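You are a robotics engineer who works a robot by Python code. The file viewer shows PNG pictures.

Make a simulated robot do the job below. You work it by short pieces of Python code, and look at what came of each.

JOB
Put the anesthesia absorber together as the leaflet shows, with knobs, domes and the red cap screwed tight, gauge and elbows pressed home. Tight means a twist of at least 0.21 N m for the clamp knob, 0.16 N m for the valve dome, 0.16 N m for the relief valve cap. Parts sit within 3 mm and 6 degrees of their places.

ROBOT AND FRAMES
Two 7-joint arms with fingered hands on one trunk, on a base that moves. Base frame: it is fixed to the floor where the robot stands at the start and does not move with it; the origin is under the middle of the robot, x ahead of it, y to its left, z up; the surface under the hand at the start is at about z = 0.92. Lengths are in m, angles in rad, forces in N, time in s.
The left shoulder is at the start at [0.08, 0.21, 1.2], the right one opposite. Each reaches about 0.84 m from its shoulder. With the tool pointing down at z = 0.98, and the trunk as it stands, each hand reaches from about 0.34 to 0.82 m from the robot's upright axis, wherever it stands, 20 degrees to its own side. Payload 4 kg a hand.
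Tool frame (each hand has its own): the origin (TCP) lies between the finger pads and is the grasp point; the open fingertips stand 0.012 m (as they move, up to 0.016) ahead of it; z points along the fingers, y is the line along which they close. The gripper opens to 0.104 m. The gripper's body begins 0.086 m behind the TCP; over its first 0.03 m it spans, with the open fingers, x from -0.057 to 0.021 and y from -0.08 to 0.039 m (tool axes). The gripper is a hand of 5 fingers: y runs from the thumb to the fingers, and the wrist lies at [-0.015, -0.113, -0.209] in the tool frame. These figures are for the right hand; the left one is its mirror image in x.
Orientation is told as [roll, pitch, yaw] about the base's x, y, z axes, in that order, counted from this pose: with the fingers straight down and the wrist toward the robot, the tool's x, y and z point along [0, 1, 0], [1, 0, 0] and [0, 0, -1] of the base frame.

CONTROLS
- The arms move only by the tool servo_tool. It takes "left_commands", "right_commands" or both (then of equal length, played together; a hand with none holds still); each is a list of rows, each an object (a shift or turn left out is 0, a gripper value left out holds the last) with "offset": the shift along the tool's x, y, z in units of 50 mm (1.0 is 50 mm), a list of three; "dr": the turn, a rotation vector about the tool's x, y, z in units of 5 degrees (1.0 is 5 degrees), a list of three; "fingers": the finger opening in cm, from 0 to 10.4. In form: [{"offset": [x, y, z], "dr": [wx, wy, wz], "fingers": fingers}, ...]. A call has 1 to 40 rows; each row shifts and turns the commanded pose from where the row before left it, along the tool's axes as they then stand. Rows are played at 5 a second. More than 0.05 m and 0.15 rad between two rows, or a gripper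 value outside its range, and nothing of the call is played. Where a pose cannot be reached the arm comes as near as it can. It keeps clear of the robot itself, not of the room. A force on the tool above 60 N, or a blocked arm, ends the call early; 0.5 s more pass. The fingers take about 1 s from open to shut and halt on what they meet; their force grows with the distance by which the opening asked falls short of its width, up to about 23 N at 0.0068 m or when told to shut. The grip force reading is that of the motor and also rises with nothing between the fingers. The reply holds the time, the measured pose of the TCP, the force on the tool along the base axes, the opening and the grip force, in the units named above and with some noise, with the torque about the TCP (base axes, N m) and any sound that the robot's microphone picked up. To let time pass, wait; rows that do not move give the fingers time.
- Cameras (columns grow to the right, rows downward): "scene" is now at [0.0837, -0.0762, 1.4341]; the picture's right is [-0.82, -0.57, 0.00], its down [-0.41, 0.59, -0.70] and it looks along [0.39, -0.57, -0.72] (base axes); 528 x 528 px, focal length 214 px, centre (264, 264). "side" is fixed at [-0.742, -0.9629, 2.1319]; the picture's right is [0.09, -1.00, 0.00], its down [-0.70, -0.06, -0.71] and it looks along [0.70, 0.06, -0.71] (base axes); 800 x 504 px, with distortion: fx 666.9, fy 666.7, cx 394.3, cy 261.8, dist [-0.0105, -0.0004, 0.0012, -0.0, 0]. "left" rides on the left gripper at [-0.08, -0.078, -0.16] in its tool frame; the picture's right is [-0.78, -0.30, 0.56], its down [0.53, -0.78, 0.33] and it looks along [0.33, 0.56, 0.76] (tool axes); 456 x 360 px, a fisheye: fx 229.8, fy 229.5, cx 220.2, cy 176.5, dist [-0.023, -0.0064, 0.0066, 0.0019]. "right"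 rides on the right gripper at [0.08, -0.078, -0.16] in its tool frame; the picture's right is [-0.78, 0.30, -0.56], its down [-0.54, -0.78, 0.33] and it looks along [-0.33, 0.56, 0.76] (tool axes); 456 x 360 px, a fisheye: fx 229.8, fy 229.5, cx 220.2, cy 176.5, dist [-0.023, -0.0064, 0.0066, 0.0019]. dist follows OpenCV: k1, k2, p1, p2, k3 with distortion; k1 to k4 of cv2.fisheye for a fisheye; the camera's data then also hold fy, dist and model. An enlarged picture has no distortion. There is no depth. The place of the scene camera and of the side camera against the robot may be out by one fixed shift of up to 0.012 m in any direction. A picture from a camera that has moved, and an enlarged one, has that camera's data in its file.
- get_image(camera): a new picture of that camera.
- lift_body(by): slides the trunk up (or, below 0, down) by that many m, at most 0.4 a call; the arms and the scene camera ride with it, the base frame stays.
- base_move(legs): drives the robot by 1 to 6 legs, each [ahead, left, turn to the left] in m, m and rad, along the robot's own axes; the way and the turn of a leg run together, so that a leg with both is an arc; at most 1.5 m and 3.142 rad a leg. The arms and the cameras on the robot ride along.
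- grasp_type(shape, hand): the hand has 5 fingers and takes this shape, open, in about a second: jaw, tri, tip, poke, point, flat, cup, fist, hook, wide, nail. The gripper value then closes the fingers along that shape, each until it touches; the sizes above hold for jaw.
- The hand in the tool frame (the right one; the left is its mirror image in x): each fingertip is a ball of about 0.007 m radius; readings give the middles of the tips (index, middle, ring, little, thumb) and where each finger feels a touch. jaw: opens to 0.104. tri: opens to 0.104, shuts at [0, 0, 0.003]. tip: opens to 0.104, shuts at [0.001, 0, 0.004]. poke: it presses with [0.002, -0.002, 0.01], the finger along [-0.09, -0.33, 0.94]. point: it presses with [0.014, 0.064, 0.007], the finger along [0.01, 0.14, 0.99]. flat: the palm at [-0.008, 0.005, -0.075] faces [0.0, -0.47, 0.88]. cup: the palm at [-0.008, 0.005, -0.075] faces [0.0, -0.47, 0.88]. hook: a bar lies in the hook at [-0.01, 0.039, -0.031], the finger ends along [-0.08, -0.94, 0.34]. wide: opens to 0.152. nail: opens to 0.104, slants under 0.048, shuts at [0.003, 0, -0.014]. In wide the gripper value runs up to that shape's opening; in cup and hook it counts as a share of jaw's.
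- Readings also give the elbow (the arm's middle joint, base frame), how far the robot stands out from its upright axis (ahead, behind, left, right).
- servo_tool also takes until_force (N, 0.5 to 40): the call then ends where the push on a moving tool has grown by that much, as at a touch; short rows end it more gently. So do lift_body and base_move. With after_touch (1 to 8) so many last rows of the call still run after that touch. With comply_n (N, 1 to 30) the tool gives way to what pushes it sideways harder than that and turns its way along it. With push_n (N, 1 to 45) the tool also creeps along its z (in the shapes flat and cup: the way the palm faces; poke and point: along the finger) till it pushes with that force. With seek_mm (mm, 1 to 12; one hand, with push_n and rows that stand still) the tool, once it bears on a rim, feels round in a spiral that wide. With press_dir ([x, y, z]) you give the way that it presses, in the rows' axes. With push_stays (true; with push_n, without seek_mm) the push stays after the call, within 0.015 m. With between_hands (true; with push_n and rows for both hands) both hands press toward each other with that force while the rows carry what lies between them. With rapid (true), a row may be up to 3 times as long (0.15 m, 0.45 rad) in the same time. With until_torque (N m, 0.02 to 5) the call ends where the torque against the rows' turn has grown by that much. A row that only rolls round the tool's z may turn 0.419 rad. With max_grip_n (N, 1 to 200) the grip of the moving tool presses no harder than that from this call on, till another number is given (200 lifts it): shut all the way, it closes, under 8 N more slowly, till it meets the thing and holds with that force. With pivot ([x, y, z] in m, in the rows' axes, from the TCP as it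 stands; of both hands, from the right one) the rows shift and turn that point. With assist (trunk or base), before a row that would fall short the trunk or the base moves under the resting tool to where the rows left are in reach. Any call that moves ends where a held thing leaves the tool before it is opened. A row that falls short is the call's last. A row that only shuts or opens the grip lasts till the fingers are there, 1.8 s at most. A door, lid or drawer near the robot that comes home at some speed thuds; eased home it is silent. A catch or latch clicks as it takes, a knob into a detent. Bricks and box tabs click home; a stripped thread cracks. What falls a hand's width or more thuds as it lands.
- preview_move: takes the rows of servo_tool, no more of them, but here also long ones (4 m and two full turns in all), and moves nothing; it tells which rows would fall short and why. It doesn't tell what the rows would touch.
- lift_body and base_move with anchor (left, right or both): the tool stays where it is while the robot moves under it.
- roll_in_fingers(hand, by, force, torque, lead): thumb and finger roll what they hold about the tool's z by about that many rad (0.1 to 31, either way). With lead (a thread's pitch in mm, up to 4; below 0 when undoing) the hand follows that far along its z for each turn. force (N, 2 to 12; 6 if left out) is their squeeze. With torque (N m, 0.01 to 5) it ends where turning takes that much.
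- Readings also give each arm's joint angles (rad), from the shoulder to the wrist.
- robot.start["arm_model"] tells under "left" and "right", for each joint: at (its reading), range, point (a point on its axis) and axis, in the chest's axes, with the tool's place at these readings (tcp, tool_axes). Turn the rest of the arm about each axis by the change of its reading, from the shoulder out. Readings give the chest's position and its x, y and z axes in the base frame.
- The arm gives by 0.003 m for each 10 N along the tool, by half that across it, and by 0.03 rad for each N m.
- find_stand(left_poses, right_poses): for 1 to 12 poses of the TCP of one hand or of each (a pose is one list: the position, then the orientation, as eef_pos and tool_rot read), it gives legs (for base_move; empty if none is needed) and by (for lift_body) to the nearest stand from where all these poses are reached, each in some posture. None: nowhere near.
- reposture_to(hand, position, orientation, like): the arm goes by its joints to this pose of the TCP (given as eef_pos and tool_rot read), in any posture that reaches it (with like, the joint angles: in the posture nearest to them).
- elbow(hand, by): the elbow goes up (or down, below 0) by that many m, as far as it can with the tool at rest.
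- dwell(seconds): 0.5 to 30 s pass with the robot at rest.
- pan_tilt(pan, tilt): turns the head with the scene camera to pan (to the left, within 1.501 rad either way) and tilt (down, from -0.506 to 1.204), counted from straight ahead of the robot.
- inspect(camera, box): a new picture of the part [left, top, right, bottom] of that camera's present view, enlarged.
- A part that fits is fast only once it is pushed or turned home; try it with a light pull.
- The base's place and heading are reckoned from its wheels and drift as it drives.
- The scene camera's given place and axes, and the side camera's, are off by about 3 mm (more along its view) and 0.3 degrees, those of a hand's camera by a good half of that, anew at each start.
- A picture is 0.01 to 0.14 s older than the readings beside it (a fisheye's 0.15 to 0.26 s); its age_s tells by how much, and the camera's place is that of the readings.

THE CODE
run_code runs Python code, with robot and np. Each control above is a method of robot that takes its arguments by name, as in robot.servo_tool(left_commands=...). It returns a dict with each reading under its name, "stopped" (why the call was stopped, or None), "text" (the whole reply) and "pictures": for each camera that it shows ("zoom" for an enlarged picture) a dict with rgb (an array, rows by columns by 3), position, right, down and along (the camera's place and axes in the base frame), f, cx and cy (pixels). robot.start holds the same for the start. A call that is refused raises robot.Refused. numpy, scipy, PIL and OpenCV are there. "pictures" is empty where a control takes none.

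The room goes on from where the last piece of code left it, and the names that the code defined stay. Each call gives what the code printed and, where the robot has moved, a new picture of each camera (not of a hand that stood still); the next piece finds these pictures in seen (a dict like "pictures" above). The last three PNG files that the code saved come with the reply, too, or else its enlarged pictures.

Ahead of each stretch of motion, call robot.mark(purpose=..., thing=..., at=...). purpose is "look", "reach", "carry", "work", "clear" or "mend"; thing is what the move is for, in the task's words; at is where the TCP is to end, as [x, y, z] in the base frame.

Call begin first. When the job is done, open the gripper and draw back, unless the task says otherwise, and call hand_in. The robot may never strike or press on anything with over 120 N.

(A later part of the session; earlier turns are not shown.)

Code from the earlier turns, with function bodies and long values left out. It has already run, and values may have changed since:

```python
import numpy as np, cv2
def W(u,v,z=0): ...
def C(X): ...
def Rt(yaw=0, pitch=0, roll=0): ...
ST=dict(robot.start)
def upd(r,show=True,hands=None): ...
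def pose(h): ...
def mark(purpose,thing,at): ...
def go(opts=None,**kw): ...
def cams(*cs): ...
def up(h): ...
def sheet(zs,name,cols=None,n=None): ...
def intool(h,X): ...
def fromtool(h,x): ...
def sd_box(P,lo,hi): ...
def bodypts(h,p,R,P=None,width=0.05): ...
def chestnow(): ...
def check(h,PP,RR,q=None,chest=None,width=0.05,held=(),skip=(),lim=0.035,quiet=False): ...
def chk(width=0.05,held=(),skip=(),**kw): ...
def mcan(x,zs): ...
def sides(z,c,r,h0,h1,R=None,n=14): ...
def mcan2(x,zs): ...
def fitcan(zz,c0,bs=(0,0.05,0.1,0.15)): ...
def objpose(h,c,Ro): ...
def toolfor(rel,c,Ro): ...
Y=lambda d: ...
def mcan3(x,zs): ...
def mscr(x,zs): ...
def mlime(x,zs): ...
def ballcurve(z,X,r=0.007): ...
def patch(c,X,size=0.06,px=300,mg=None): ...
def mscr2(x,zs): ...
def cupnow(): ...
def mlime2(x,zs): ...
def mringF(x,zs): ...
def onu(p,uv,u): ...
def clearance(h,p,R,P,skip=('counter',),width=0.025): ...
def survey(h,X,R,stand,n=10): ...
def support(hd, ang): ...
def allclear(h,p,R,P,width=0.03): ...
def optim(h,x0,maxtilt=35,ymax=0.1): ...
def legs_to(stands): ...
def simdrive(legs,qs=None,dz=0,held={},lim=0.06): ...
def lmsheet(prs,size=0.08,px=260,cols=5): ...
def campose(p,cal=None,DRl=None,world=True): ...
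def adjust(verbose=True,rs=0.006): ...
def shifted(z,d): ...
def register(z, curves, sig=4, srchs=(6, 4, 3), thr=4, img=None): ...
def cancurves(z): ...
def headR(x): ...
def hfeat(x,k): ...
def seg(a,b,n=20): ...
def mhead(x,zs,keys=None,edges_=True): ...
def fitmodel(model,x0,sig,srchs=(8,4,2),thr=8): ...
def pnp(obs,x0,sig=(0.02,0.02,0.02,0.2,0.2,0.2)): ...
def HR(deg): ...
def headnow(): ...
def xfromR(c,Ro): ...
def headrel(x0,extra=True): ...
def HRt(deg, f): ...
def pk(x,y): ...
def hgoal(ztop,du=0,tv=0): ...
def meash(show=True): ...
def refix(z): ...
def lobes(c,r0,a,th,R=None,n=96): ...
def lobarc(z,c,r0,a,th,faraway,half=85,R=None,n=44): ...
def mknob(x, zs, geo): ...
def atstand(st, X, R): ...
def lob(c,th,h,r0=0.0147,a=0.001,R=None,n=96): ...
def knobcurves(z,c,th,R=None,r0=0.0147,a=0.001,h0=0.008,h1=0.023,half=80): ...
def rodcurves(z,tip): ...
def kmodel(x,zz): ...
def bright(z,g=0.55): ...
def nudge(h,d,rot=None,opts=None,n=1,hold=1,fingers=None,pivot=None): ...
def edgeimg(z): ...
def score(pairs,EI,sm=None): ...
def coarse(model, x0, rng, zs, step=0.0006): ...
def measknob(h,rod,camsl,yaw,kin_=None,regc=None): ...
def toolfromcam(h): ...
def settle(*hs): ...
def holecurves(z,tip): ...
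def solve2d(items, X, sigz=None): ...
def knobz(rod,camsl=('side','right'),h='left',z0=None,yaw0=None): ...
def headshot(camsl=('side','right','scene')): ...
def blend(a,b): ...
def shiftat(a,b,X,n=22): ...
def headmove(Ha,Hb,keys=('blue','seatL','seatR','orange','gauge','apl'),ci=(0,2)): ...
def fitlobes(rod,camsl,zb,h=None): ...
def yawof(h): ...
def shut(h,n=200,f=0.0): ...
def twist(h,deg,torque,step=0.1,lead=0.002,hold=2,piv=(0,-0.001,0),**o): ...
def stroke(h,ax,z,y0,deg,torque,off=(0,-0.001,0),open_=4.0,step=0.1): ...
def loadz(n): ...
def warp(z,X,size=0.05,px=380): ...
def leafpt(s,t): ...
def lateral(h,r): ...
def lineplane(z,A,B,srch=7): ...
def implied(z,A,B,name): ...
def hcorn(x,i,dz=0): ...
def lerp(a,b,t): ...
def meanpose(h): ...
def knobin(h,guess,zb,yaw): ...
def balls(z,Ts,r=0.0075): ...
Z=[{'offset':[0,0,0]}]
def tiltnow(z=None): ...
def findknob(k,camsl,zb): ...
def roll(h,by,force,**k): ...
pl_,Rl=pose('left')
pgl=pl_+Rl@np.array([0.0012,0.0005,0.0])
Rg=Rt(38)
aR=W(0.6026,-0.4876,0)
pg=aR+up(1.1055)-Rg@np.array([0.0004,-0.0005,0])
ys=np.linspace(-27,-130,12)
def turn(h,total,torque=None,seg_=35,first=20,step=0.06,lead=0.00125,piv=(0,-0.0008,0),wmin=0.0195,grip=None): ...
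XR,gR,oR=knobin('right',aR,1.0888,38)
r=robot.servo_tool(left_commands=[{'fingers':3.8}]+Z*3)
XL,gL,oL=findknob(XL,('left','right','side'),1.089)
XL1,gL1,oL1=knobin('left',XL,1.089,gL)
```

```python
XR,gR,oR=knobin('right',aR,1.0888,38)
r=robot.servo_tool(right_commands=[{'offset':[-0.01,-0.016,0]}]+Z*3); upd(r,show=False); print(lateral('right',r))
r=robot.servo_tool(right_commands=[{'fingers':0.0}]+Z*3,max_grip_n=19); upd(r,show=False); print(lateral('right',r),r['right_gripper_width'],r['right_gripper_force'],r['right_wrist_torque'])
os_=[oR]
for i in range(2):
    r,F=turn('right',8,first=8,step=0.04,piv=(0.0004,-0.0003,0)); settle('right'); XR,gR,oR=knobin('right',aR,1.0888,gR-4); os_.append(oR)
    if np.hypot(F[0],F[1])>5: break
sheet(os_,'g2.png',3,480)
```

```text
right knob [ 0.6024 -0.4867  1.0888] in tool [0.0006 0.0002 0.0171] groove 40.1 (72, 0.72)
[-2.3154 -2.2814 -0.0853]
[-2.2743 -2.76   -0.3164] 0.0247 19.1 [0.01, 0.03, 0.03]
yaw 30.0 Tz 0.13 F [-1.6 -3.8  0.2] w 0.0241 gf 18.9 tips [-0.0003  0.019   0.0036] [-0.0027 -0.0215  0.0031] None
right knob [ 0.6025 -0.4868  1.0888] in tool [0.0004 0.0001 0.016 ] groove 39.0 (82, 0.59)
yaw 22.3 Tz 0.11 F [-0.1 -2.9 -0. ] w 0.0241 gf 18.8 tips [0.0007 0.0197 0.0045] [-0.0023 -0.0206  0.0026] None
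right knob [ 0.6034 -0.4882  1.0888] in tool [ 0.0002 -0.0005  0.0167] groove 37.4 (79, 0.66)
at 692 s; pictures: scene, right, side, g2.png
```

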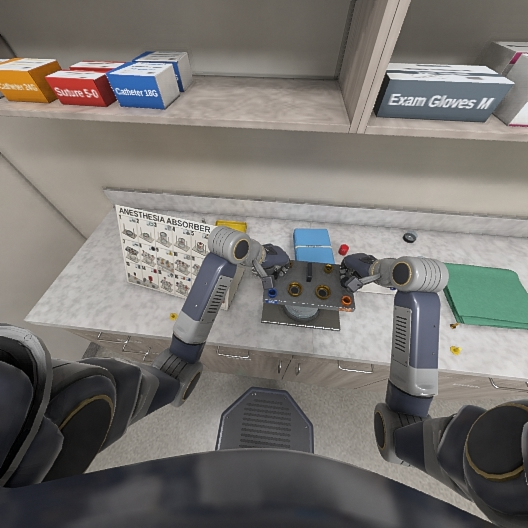

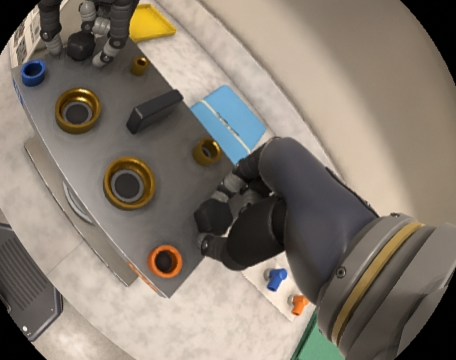

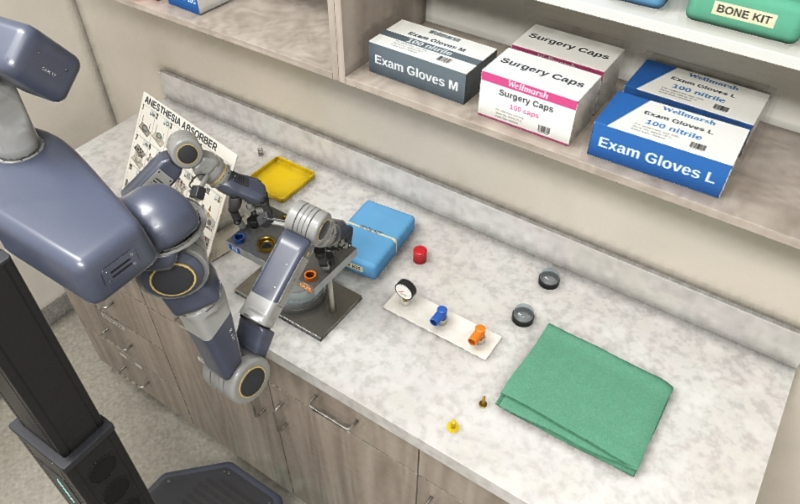

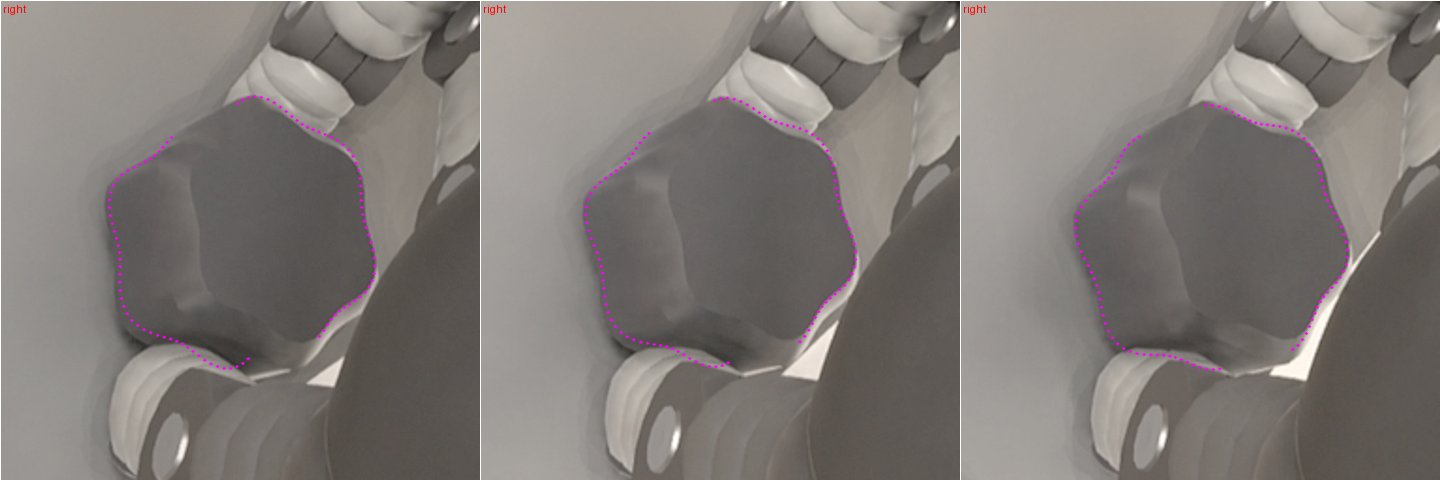

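```python
r=robot.servo_tool(right_commands=[{'fingers':3.6}]); upd(r,show=False); settle('right')
p,R=pose('right'); Rg=Rt(42); pg=np.r_[fromtool('right',[0.0002,-0.001,0])[:2],1.1052]-Rg@np.array([0.0004,-0.0005,0])
go(right=[(pg,Rg)],w=0.14,hold=3); settle('right'); XR,gR,oR=knobin('right',aR,1.0888,38); os_=[oR]
e=intool('right',XR); e=e[:2]+np.array([-0.43,0.48])*(0.0172-e[2])-np.array([0.0005,0.0002]); print('offset',e)
r=robot.servo_tool(right_commands=[{'offset':[float(e[0]/0.05),float(e[1]/0.05),0]},{'fingers':0.0}]+Z*2,max_grip_n=23); upd(r,show=False); print(lateral('right',r),r['right_gripper_width'],r['right_gripper_force'],r['right_wrist_torque'],C(r['right_eef_pos']))
if np.hypot(*lateral('right',r)[:2])<2.5:
    r=twist('right',40,0.32-r['right_wrist_torque'][2],step=0.07,lead=0.00125,piv=(0.0004,-0.0003,0),hold=0); print(r['right_fingertips'])
    r=robot.servo_tool(right_commands=[{'fingers':3.8}]+Z*3); upd(r,hands=['right'])
settle('right'); XR,gR,oR=findknob(XR,('right',),1.0888); os_+=oR; print(intool('right',XR))
sheet(os_,'g2.png',3,480)
```

```text
t=695.6 stopped=None
 right uvz=[ 0.6004 -0.4889  1.1034] rpy=[-0.2  0.2 41.8] w=0.0365 gf=0.1 F=[0.2, -0.5, 0.6] T=[0.04, 0.02, -0.01] q=[ 0.73  0.31 -0.6   1.88  0.62 -1.61 -0.6 ] el=[ 0.276 -0.579  1.14 ]
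 | left_mean force: [0.08, 0.2, 0.09]
 | right_mean force: [-0.05, -0.47, 0.64]
 | right joints allow a turn about the tool's z of: [1.745, -3.142]
   right err uvz mm [-0.6  0.1 -1.8] deg [-0.28  0.06 -0.23]
right knob [ 0.6028 -0.4866  1.0888] in tool [0.0015 0.0006 0.0158] groove 38.0 (82, 0.56)
offset [0.0004 0.0011]
[-1.4975 -0.3438 -2.0352] 0.017 23.0 [-0.19, -0.06, -0.31] [ 0.6029 -0.4893  1.1001]
t=700.5 stopped=stopped in row 10 (right hand): the held thing left the tool; the commanded pose is now the measured one
 right uvz=[ 0.6048 -0.5024  1.1105] rpy=[-0.2 -0.1  0.6] w=0.0085 gf=23.5 F=[-9.1, -3.8, 9.1] T=[-0.02, 0.27, 0.2] q=[ 0.6   0.19 -0.62  2.03  0.06 -1.54  0.1 ] el=[ 0.258 -0.552  1.132]
 | right joints allow a turn about the tool's z of: [1.047, -3.84]
  turned 40.9
[[0.0062, -0.0168, -0.0092], [-0.0096, -0.0014, -0.0594], [-0.0254, -0.0028, -0.0665], [-0.0385, -0.0043, -0.0717], [-0.0046, 0.0139, -0.0075]]
t=703.1 stopped=None
 right uvz=[ 0.607  -0.5058  1.1094] rpy=[ 0.  -0.1  0.4] w=0.0383 gf=0.2 F=[0.2, 0.4, -0.2] T=[-0.03, 0.02, -0.04] q=[ 0.6   0.19 -0.62  2.03  0.06 -1.53  0.1 ] el=[ 0.257 -0.553  1.133]
 | left_mean force: [-0.5, 0.18, 0.02]
 | right_mean force: [0.0, 0.12, 0.07]
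 | right joints allow a turn about the tool's z of: [1.047, -3.84]
('right',) knob [ 0.606  -0.4827  1.0888] groove -44.9 [80, 71, 54]
[ 0.0227 -0.0021  0.0219]
at 705 s; pictures: scene, right, side, g2.png
```

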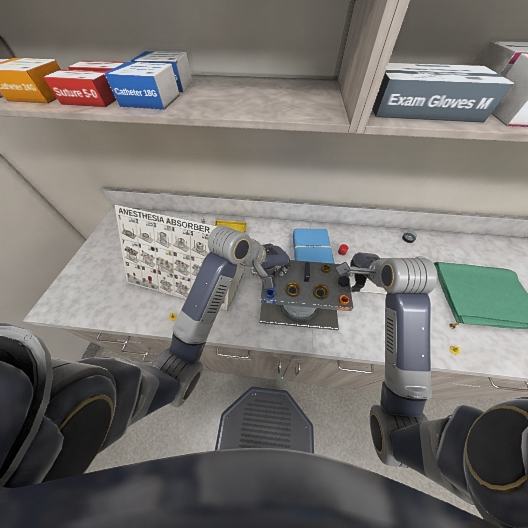

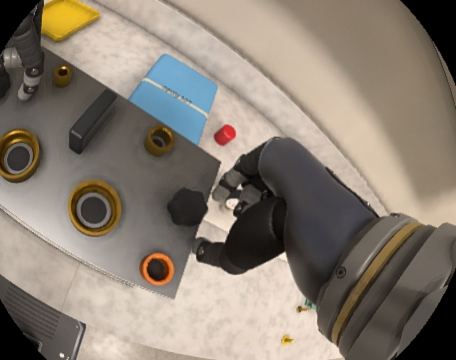

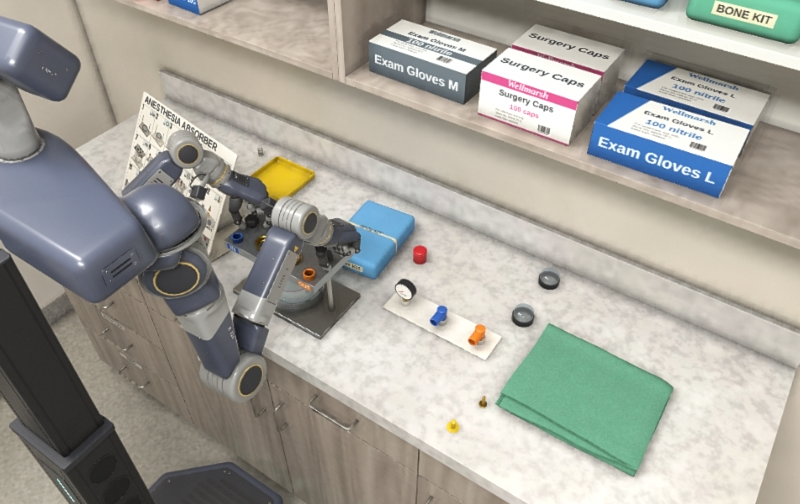

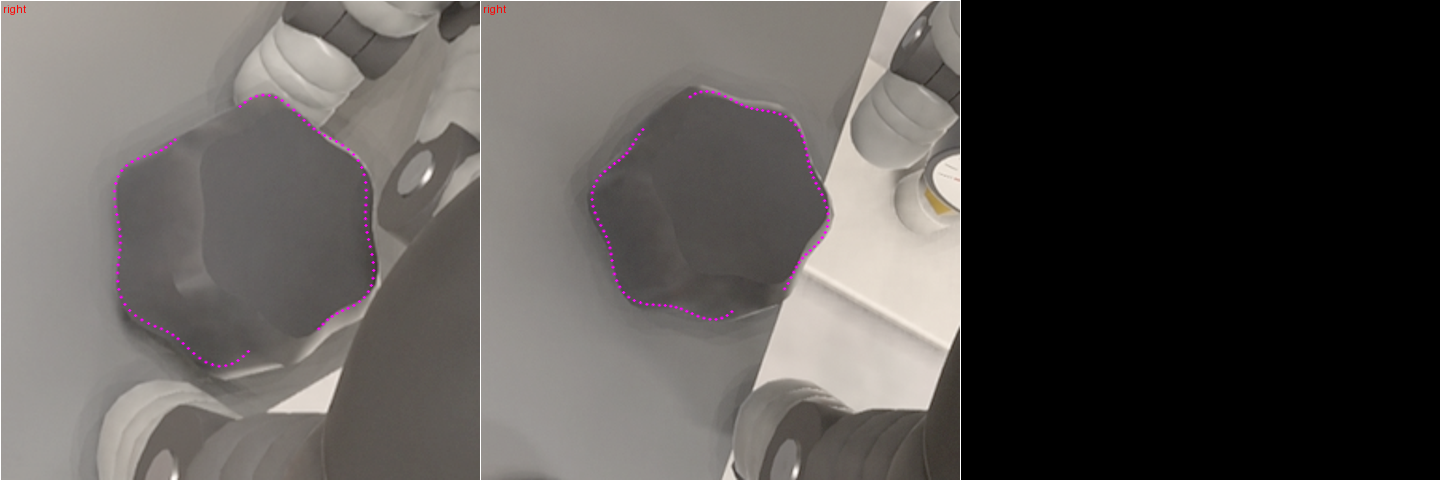

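```python
cams()
XR,gR,oR=findknob(XR,('right','left','side'),1.0888); XL,gL,oL=findknob(XL,('left','side'),1.089)
print(intool('right',XR),intool('left',XL)); tiltnow()
sheet(oR+oL,'g2.png',3,480)
```

```text
('right', 'left', 'side') knob [ 0.6031 -0.4826  1.0888] groove -33.2 [167, 170, 145]
('left', 'side') knob [ 0.5944 -0.2652  1.089 ] groove -23.1 [98, 114, 106]
[ 0.0228 -0.005   0.0218] [ 0.0112 -0.0067  0.0169]
side   h-front    n=37 len=374 yaw 2.13  sens 0.68
side   h-back     n=8 len=257 yaw -1.14  sens 0.79
side   h-left     n=9 len=136 yaw 2.76  sens 0.90
side   h-right    n=5 len=42 yaw -9.49  sens 0.81
scene  h-front    n=46 len=345 yaw 2.20  sens 0.49
scene  h-back     n=39 len=194 yaw 2.12  sens 0.76
scene  h-left     n=8 len=31 yaw 15.69  sens -0.08
scene  h-right    n=7 len=67 yaw 3.29  sens -0.42
at 713 s; pictures: g2.png
```

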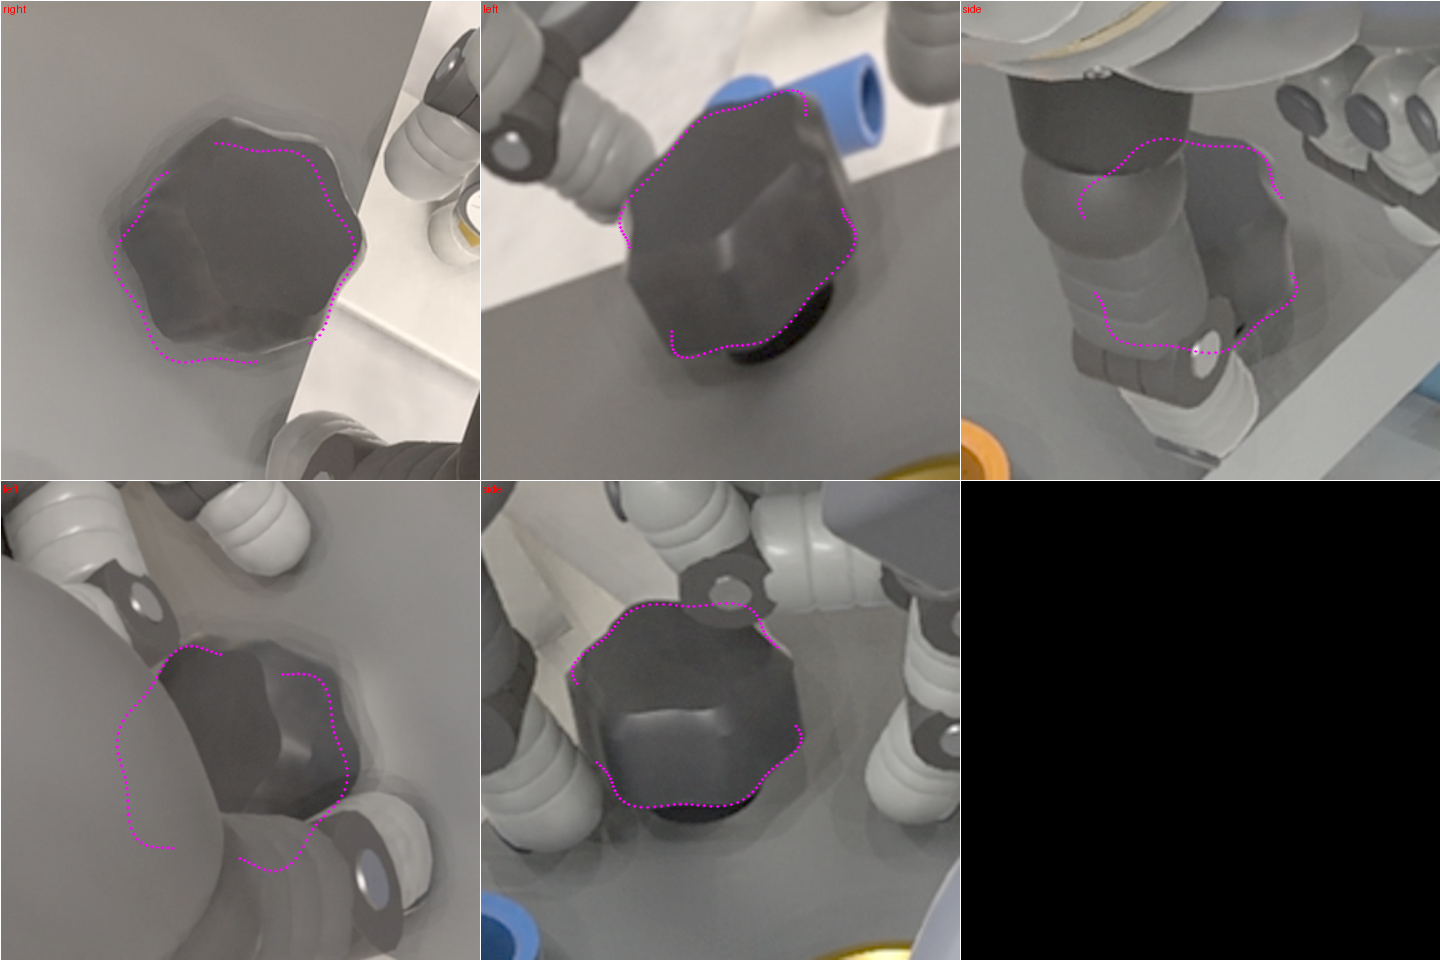

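```python
XR1,gR1,_=knobin('right',XR,1.0888,-42); XL1,gL1,_=knobin('left',XL,1.089,-25)
aR=np.r_[(XR[:2]+XR1[:2])/2,0]; aL=np.r_[(XL[:2]+XL1[:2])/2,0]
r=robot.servo_tool(left_commands=[{'fingers':4.8}],right_commands=[{'fingers':4.8}]); upd(r,show=False); settle()
RgR=Rt(20); pgR=aR+up(1.1085)-RgR@np.array([0.0004,-0.0005,0]); RgL=Rt(-22); pgL=aL+up(1.1085)-RgL@np.array([0,-0.001,0])
mark('work','clamp knob',pgR)
go(right=[(pgR,RgR)],left=[(pgL,RgL)],v=0.012,w=0.12,hold=3); settle()
XR,gR,oR=knobin('right',aR,1.0888,18); XL,gL,oL=knobin('left',aL,1.089,-25); sheet([oR,oL],'g2.png',2,480)
```

```text
right knob [ 0.6059 -0.4825  1.0888] in tool [ 0.0229 -0.0022  0.0219] groove -42.9 (82, 0.48)
left knob [ 0.5929 -0.2673  1.089 ] in tool [ 0.0087 -0.0061  0.0169] groove -21.4 (49, 0.39)
t=716.3 stopped=None
 right uvz=[ 0.6022 -0.4792  1.1059] rpy=[-0.1  0.2 20. ] w=0.0467 gf=0.1 F=[0.4, 0.2, 1.3] T=[0.01, 0.03, -0.01] q=[ 0.62  0.22 -0.61  1.99  0.3  -1.53 -0.21] el=[ 0.262 -0.558  1.134]
 left uvz=[ 0.5932 -0.2661  1.1079] rpy=[  0.2   0.  -22.2] w=0.0464 gf=0.1 F=[-0.7, 0.9, -0.1] T=[-0.01, 0.01, -0.02] q=[-0.14  0.28 -0.31  1.89  0.05 -1.51  0.06] el=[ 0.277 -0.1    1.137]
 | left_mean force: [0.01, 0.29, 0.23]
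 | right_mean force: [-0.42, -0.34, 0.01]
 | left joints allow a turn about the tool's z of: [3.491, -3.316]
 | right joints allow a turn about the tool's z of: [1.396, -3.491]
   right err uvz mm [-2.9  3.6 -2.6] deg [-0.11  0.14 -0.  ]
   left err uvz mm [-1.4  0.5 -0.6] deg [ 0.16 -0.06 -0.17]
right knob [ 0.6055 -0.4812  1.0888] in tool [-0.0024  0.0018  0.0187] groove 19.8 (77, 0.49)
left knob [ 0.593  -0.2662  1.089 ] in tool [-0.0001 -0.0007  0.0186] groove -21.5 (83, 0.6)
at 716 s; pictures: scene, right, left, side, g2.png
```

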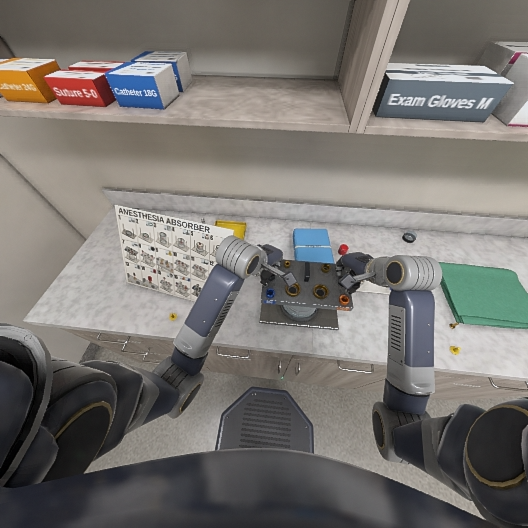

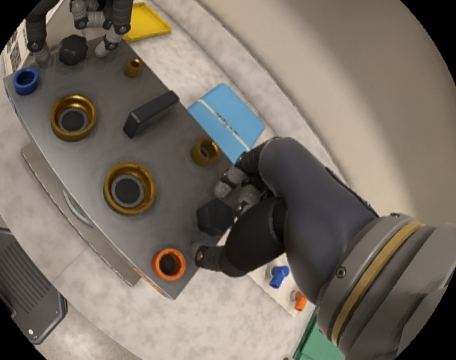

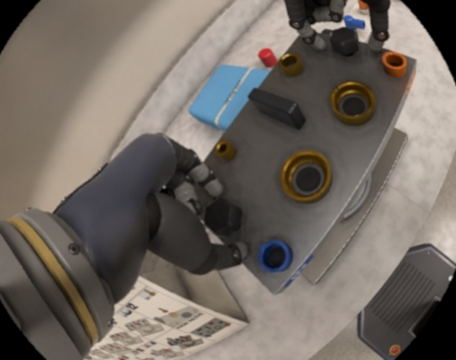

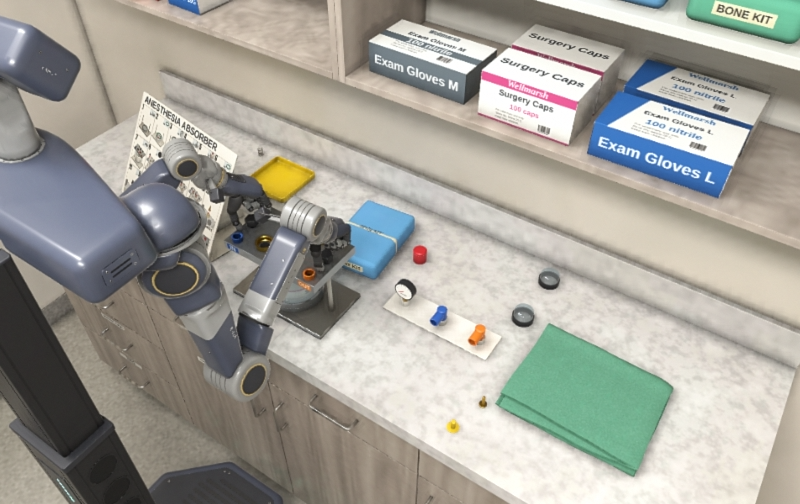

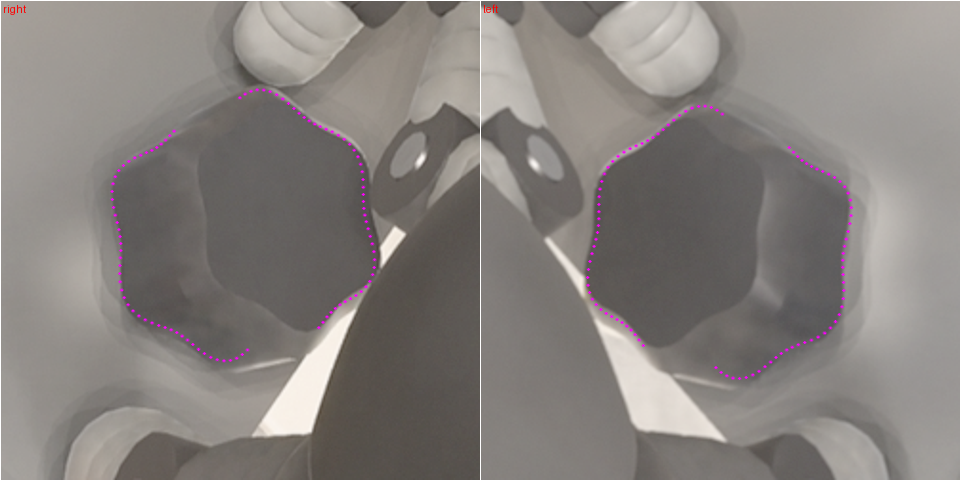

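```python
r=robot.servo_tool(right_commands=[{'offset':[-0.052,0.02,0]},{'fingers':0.0}]+Z*5,max_grip_n=11); upd(r,hands=['right']); print(ST['right_fingertips'],lateral('right',r)); settle()
XR,gR,oR=knobin('right',aR,1.0888,18); sheet([oR],'g2.png',2,480)
```

```text
t=718.9 stopped=None
 right uvz=[ 0.603  -0.482   1.1067] rpy=[-0.1  0.2 20. ] w=0.0267 gf=4.7 F=[0.9, -0.7, -0.1] T=[0.01, -0.03, -0.01] q=[ 0.63  0.22 -0.61  1.98  0.3  -1.53 -0.22] el=[ 0.263 -0.556  1.133]
 | left_mean force: [0.13, -0.08, -0.06]
 | right_mean force: [0.88, -0.76, 0.27]
 | right_touch: [[0.0013, 0.016, 0.0039], -, -, -, [0.0014, -0.0161, 0.0038]]
 | right joints allow a turn about the tool's z of: [1.396, -3.491]
[[0.0, 0.0207, 0.004], [-0.0093, -0.0031, -0.0567], [-0.025, -0.0068, -0.064], [-0.0362, -0.0076, -0.0689], [0.0012, -0.0222, 0.003]] [-0.6084  0.9902 -0.2724]
right knob [ 0.6046 -0.4825  1.0888] in tool [0.0007 0.0003 0.018 ] groove 20.2 (84, 0.58)
at 719 s; pictures: scene, right, side, g2.png
```

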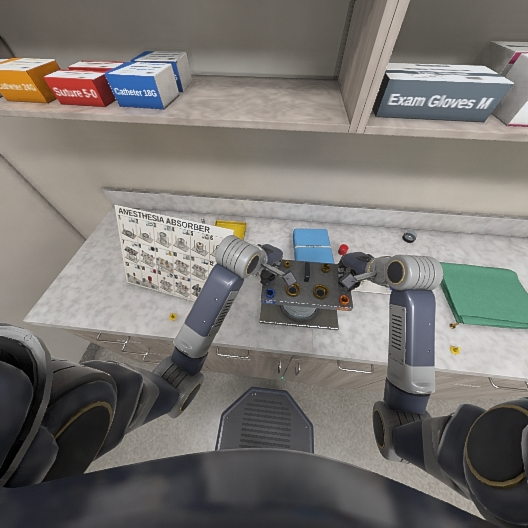

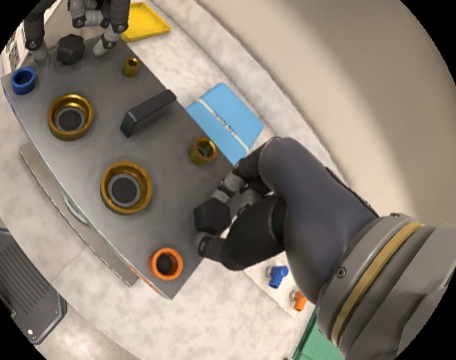

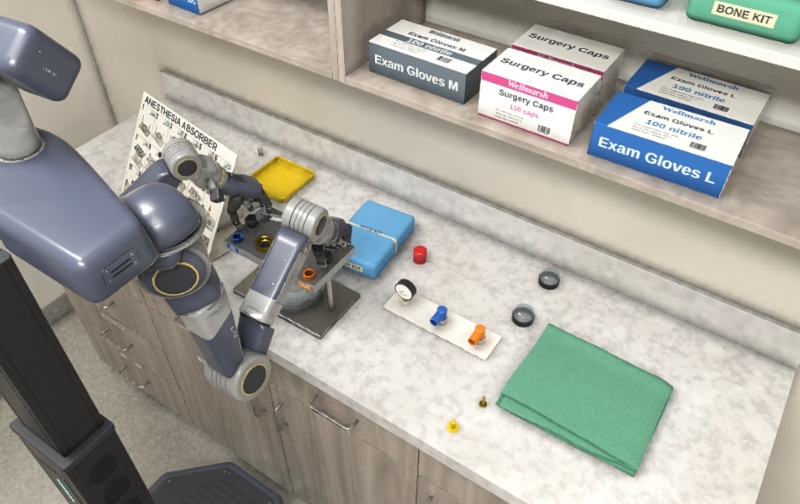

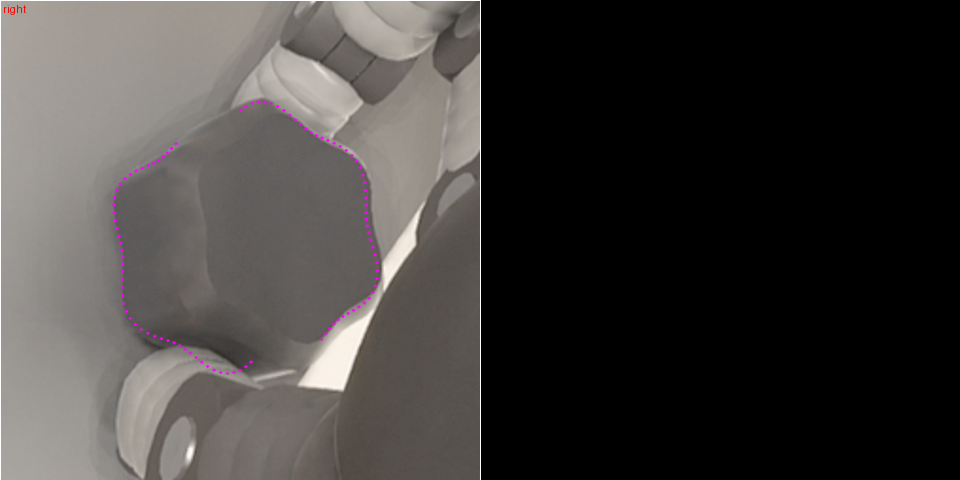

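```python
def snug(h,deg,torque,grip=21,piv=(0.0005,-0.0005,0),step=0.07,wmin=0.02):
    r=robot.servo_tool(**{h+'_commands':[{'fingers':0.0}]+Z*2},max_grip_n=grip); upd(r,show=False); F=lateral(h,r); T0=r[h+'_wrist_torque'][2]
    print('grip',F.round(1),r[h+'_gripper_width'],r[h+'_gripper_force'],r[h+'_wrist_torque'],C(r[h+'_eef_pos']))
    if np.hypot(*F[:2])>3 or abs(T0)>0.1 or r[h+'_gripper_width']<wmin: print('not steady'); 
    else:
        r=twist(h,deg,torque-T0,step=step,lead=0.00125,piv=piv,hold=0); print(r[h+'_fingertips'][0],r[h+'_fingertips'][4])
    return r
r=snug('right',22,0.3)
r2=robot.servo_tool(right_commands=[{'fingers':3.8}]+Z*3); upd(r2,hands=['right']); settle('right')
XR,gR,oR=knobin('right',aR,1.0888,12); sheet([oR],'g2.png',2,480)
```

```text
grip [-0.9  0.8  0.1] 0.0263 9.4 [-0.03, -0.03, 0.01] [ 0.603  -0.4823  1.1066]
t=721.4 stopped=None
 right uvz=[ 0.6042 -0.4832  1.107 ] rpy=[-0.1 -0.5 -1.9] w=0.0246 gf=20.8 F=[0.0, -0.5, 0.2] T=[-0.04, -0.02, 0.08] q=[ 0.52  0.17 -0.64  2.03 -0.03 -1.52  0.21] el=[ 0.252 -0.548  1.132]
 | right_touch: [[0.0067, 0.0149, 0.0044], -, -, -, [-0.0023, -0.0145, 0.0031]]
 | right joints allow a turn about the tool's z of: [1.047, -3.84]
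  turned 21.9
[0.0061, 0.0192, 0.0031] [-0.0035, -0.0203, 0.0027]
t=723.0 stopped=None
 right uvz=[ 0.6032 -0.4826  1.1067] rpy=[-0.1 -0.4 -1.8] w=0.0405 gf=0.0 F=[-0.1, -1.0, 0.7] T=[-0.02, 0.01, 0.0] q=[ 0.52  0.17 -0.64  2.03 -0.03 -1.53  0.21] el=[ 0.253 -0.551  1.13 ]
 | left_mean force: [-0.11, 0.01, 0.1]
 | right_mean force: [0.01, -0.72, -0.25]
 | right joints allow a turn about the tool's z of: [1.047, -3.84]
right knob [ 0.6052 -0.482   1.0888] in tool [0.0006 0.0002 0.0186] groove 13.5 (75, 0.7)
at 723 s; pictures: scene, right, side, g2.png
```

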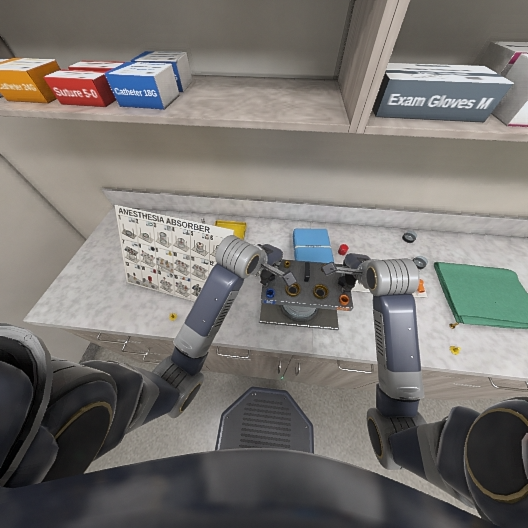

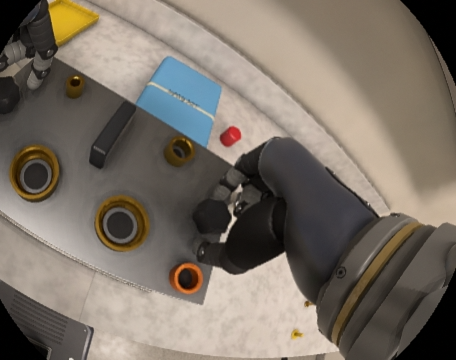

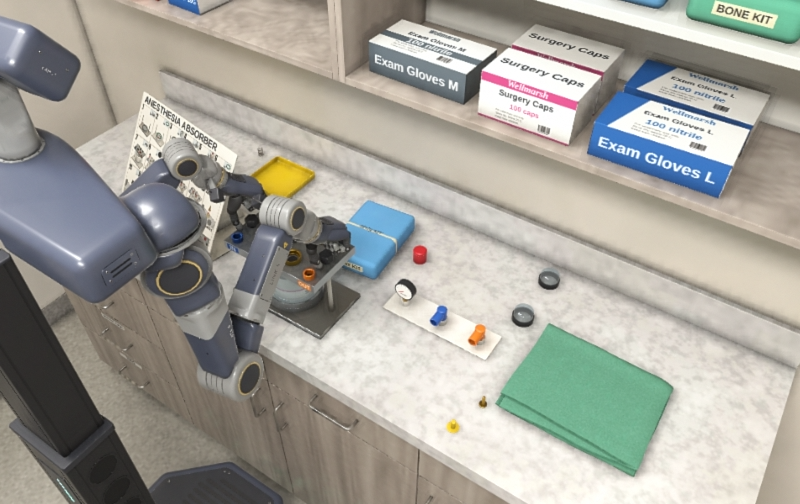

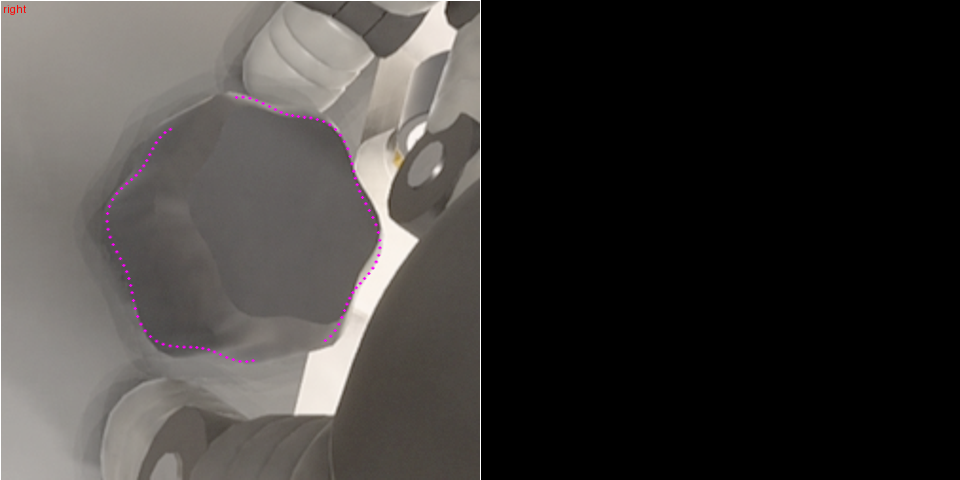

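```python
def snug(h,deg,torque,grip=21,piv=(0.0005,-0.0005,0),step=0.06,wmin=0.02):
    for i in range(5):
        r=robot.servo_tool(**{h+'_commands':[{'fingers':0.0}]+Z*2},max_grip_n=grip); upd(r,show=False); F=lateral(h,r); T0=r[h+'_wrist_torque'][2]
        print('grip',F.round(1),r[h+'_gripper_width'],r[h+'_gripper_force'],r[h+'_wrist_torque'],C(r[h+'_eef_pos']))
        if r[h+'_gripper_force']>grip-2: break
    if np.hypot(*F[:2])>3.5 or abs(T0)>0.12 or r[h+'_gripper_width']<wmin: print('not steady'); 
    else:
        r=twist(h,deg,torque-T0,step=step,lead=0.00125,piv=piv,hold=0); print(r[h+'_fingertips'][0],r[h+'_fingertips'][4])
    return r
r=twist('right',-17,None,step=0.14,lead=0,piv=(0.0005,0,0),hold=2); settle('right')
XR,gR,oR=knobin('right',aR,1.0888,14); e=intool('right',XR)[:2]-np.array([0.0005,0.0003]); print(e)
r=robot.servo_tool(right_commands=[{'offset':[float(e[0]/0.05),float(e[1]/0.05),0]}]); upd(r,show=False)
r=snug('right',32,0.3)
r2=robot.servo_tool(right_commands=[{'fingers':3.8}]+Z*3); upd(r2,hands=['right']); settle('right')
XR,gR,oR2=knobin('right',aR,1.0888,5); sheet([oR,oR2],'g2.png',2,480)
```

```text
t=724.1 stopped=None
 right uvz=[ 0.6036 -0.4824  1.1068] rpy=[-0.1 -0.1 15.4] w=0.0405 gf=0.1 F=[-0.7, -0.3, 0.3] T=[0.02, 0.04, 0.01] q=[ 0.6   0.2  -0.6   2.    0.23 -1.52 -0.14] el=[ 0.259 -0.553  1.13 ]
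 | left_mean force: [-0.01, 0.14, -0.16]
 | right_mean force: [0.32, -0.23, -0.16]
 | right joints allow a turn about the tool's z of: [1.222, -3.491]
  turned -17.2
right knob [ 0.6045 -0.4818  1.0888] in tool [0.0004 0.0008 0.0182] groove 13.8 (81, 0.67)
[-0.0001  0.0005]
grip [-0.7 -0.4  0.1] 0.0276 9.6 [0.0, 0.01, 0.0] [ 0.6043 -0.4811  1.107 ]
grip [-1.5 -0.3  0.1] 0.0275 9.1 [0.03, 0.01, 0.0] [ 0.6043 -0.4811  1.107 ]
grip [-1.3 -0.4 -0.1] 0.0275 9.7 [-0.01, 0.02, 0.04] [ 0.6043 -0.4811  1.107 ]
grip [-1.2 -0.2 -0. ] 0.0275 9.7 [0.01, 0.0, -0.04] [ 0.6043 -0.4811  1.107 ]
grip [-1.3 -0.4 -0.1] 0.0275 9.9 [-0.02, -0.03, 0.0] [ 0.6043 -0.4811  1.107 ]
t=732.5 stopped=None
 right uvz=[ 0.6046 -0.4831  1.1072] rpy=[  0.2   0.1 -16.6] w=0.024 gf=21.4 F=[-0.7, 0.5, -0.4] T=[0.04, 0.0, 0.2] q=[ 0.41  0.2  -0.65  2.   -0.22 -1.61  0.52] el=[ 0.266 -0.551  1.133]
 | right_touch: [[-0.0006, 0.0145, 0.003], -, -, -, [-0.0024, -0.0159, 0.0023]]
 | right joints allow a turn about the tool's z of: [0.698, -4.189]
  turned 31.8
[-0.0001, 0.0191, 0.0032] [-0.0029, -0.0214, 0.0013]
t=734.4 stopped=None
 right uvz=[ 0.6045 -0.4833  1.1048] rpy=[  0.    0.  -16.9] w=0.0402 gf=0.0 F=[-0.5, -0.4, 0.2] T=[0.02, 0.01, 0.02] q=[ 0.41  0.2  -0.65  2.   -0.22 -1.61  0.52] el=[ 0.266 -0.551  1.133]
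 | left_mean force: [0.29, -0.02, 0.04]
 | right_mean force: [-0.22, -0.06, -0.02]
 | right joints allow a turn about the tool's z of: [0.698, -4.189]
right knob [ 0.6036 -0.481   1.0888] in tool [ 0.0012 -0.0016  0.0175] groove 3.0 (80, 0.59)
at 734 s; pictures: scene, right, side, g2.png
```

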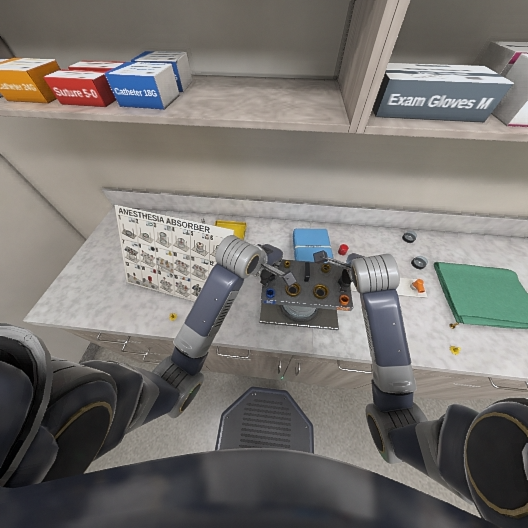

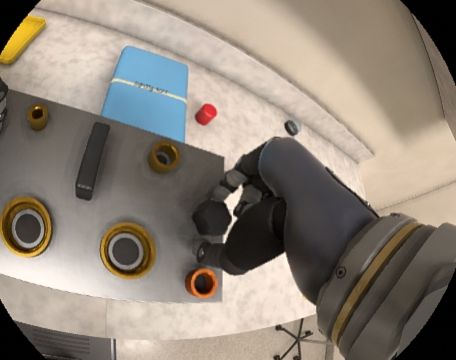

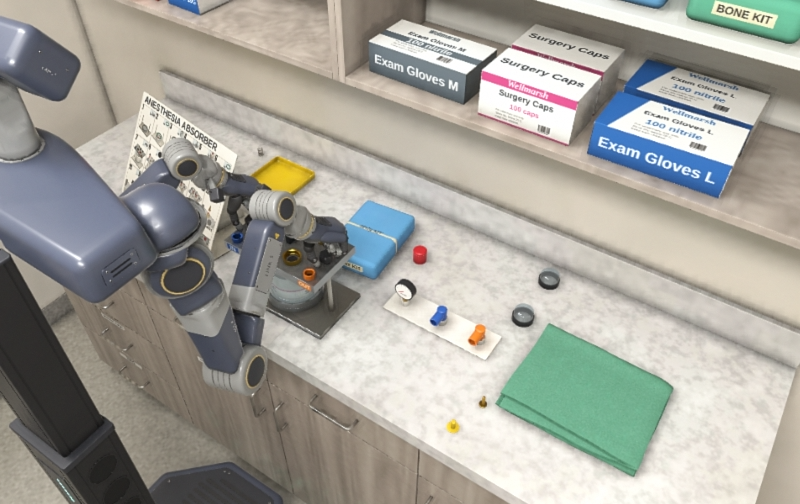

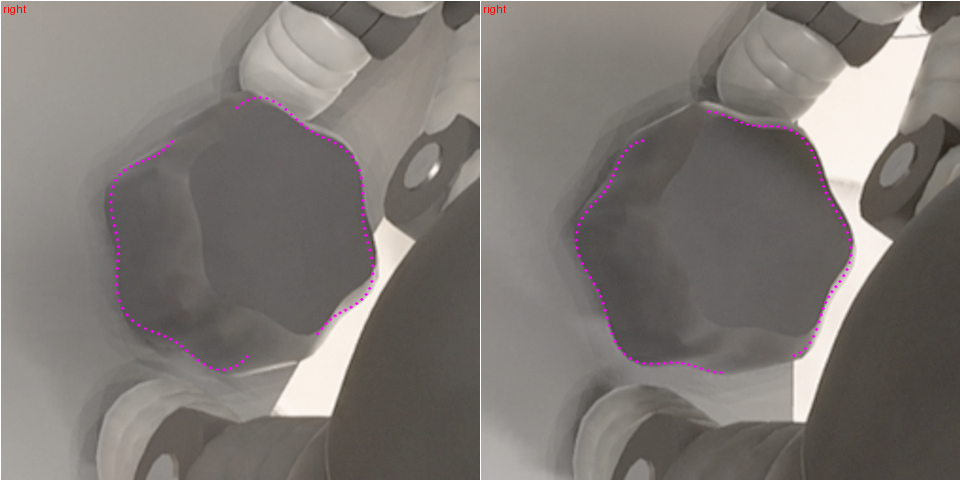

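```python
r=twist('right',-83,None,step=0.14,lead=0,piv=(0.001,-0.001,0),hold=3); settle('right')
XR,gR,oR=knobin('right',aR,1.0888,63); ee=intool('right',XR); e=np.r_[ee[:2]-np.array([0.0005,0.0003]),ee[2]-0.0178]; print(e)
r=robot.servo_tool(right_commands=[{'offset':[float(a/0.05) for a in e]}]+Z*2); upd(r,hands=['right']); settle('right')
XR,gR,oR2=knobin('right',aR,1.0888,63); sheet([oR,oR2],'g2.png',2,480)
```

```text
t=737.3 stopped=None
 right uvz=[ 0.6035 -0.4808  1.1073] rpy=[ 0.   0.2 66.4] w=0.0402 gf=0.0 F=[-0.2, 0.0, 0.3] T=[-0.03, 0.0, -0.04] q=[ 0.68  0.47 -0.58  1.7   0.87 -1.74 -0.93] el=[ 0.317 -0.603  1.152]
 | left_mean force: [0.14, 0.06, 0.04]
 | right_mean force: [-0.02, 0.28, -0.01]
 | right joints allow a turn about the tool's z of: [2.094, -2.618]
  turned -83.3
right knob [ 0.6061 -0.4798  1.0888] in tool [0.0005 0.0007 0.0192] groove 62.6 (78, 0.47)
[0.     0.0004 0.0014]
t=738.0 stopped=None
 right uvz=[ 0.604  -0.4807  1.1046] rpy=[ 0.   0.1 66.2] w=0.0402 gf=0.2 F=[-0.2, 0.7, -0.7] T=[0.01, 0.0, 0.04] q=[ 0.68  0.46 -0.58  1.7   0.87 -1.73 -0.93] el=[ 0.316 -0.604  1.154]
 | left_mean force: [0.11, -0.08, -0.74]
 | right_mean force: [0.32, 0.0, -0.17]
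 | right joints allow a turn about the tool's z of: [2.094, -2.618]
right knob [ 0.6043 -0.4808  1.0888] in tool [ 0.0008 -0.001   0.0168] groove 62.6 (82, 0.47)
at 738 s; pictures: scene, right, side, g2.png
```

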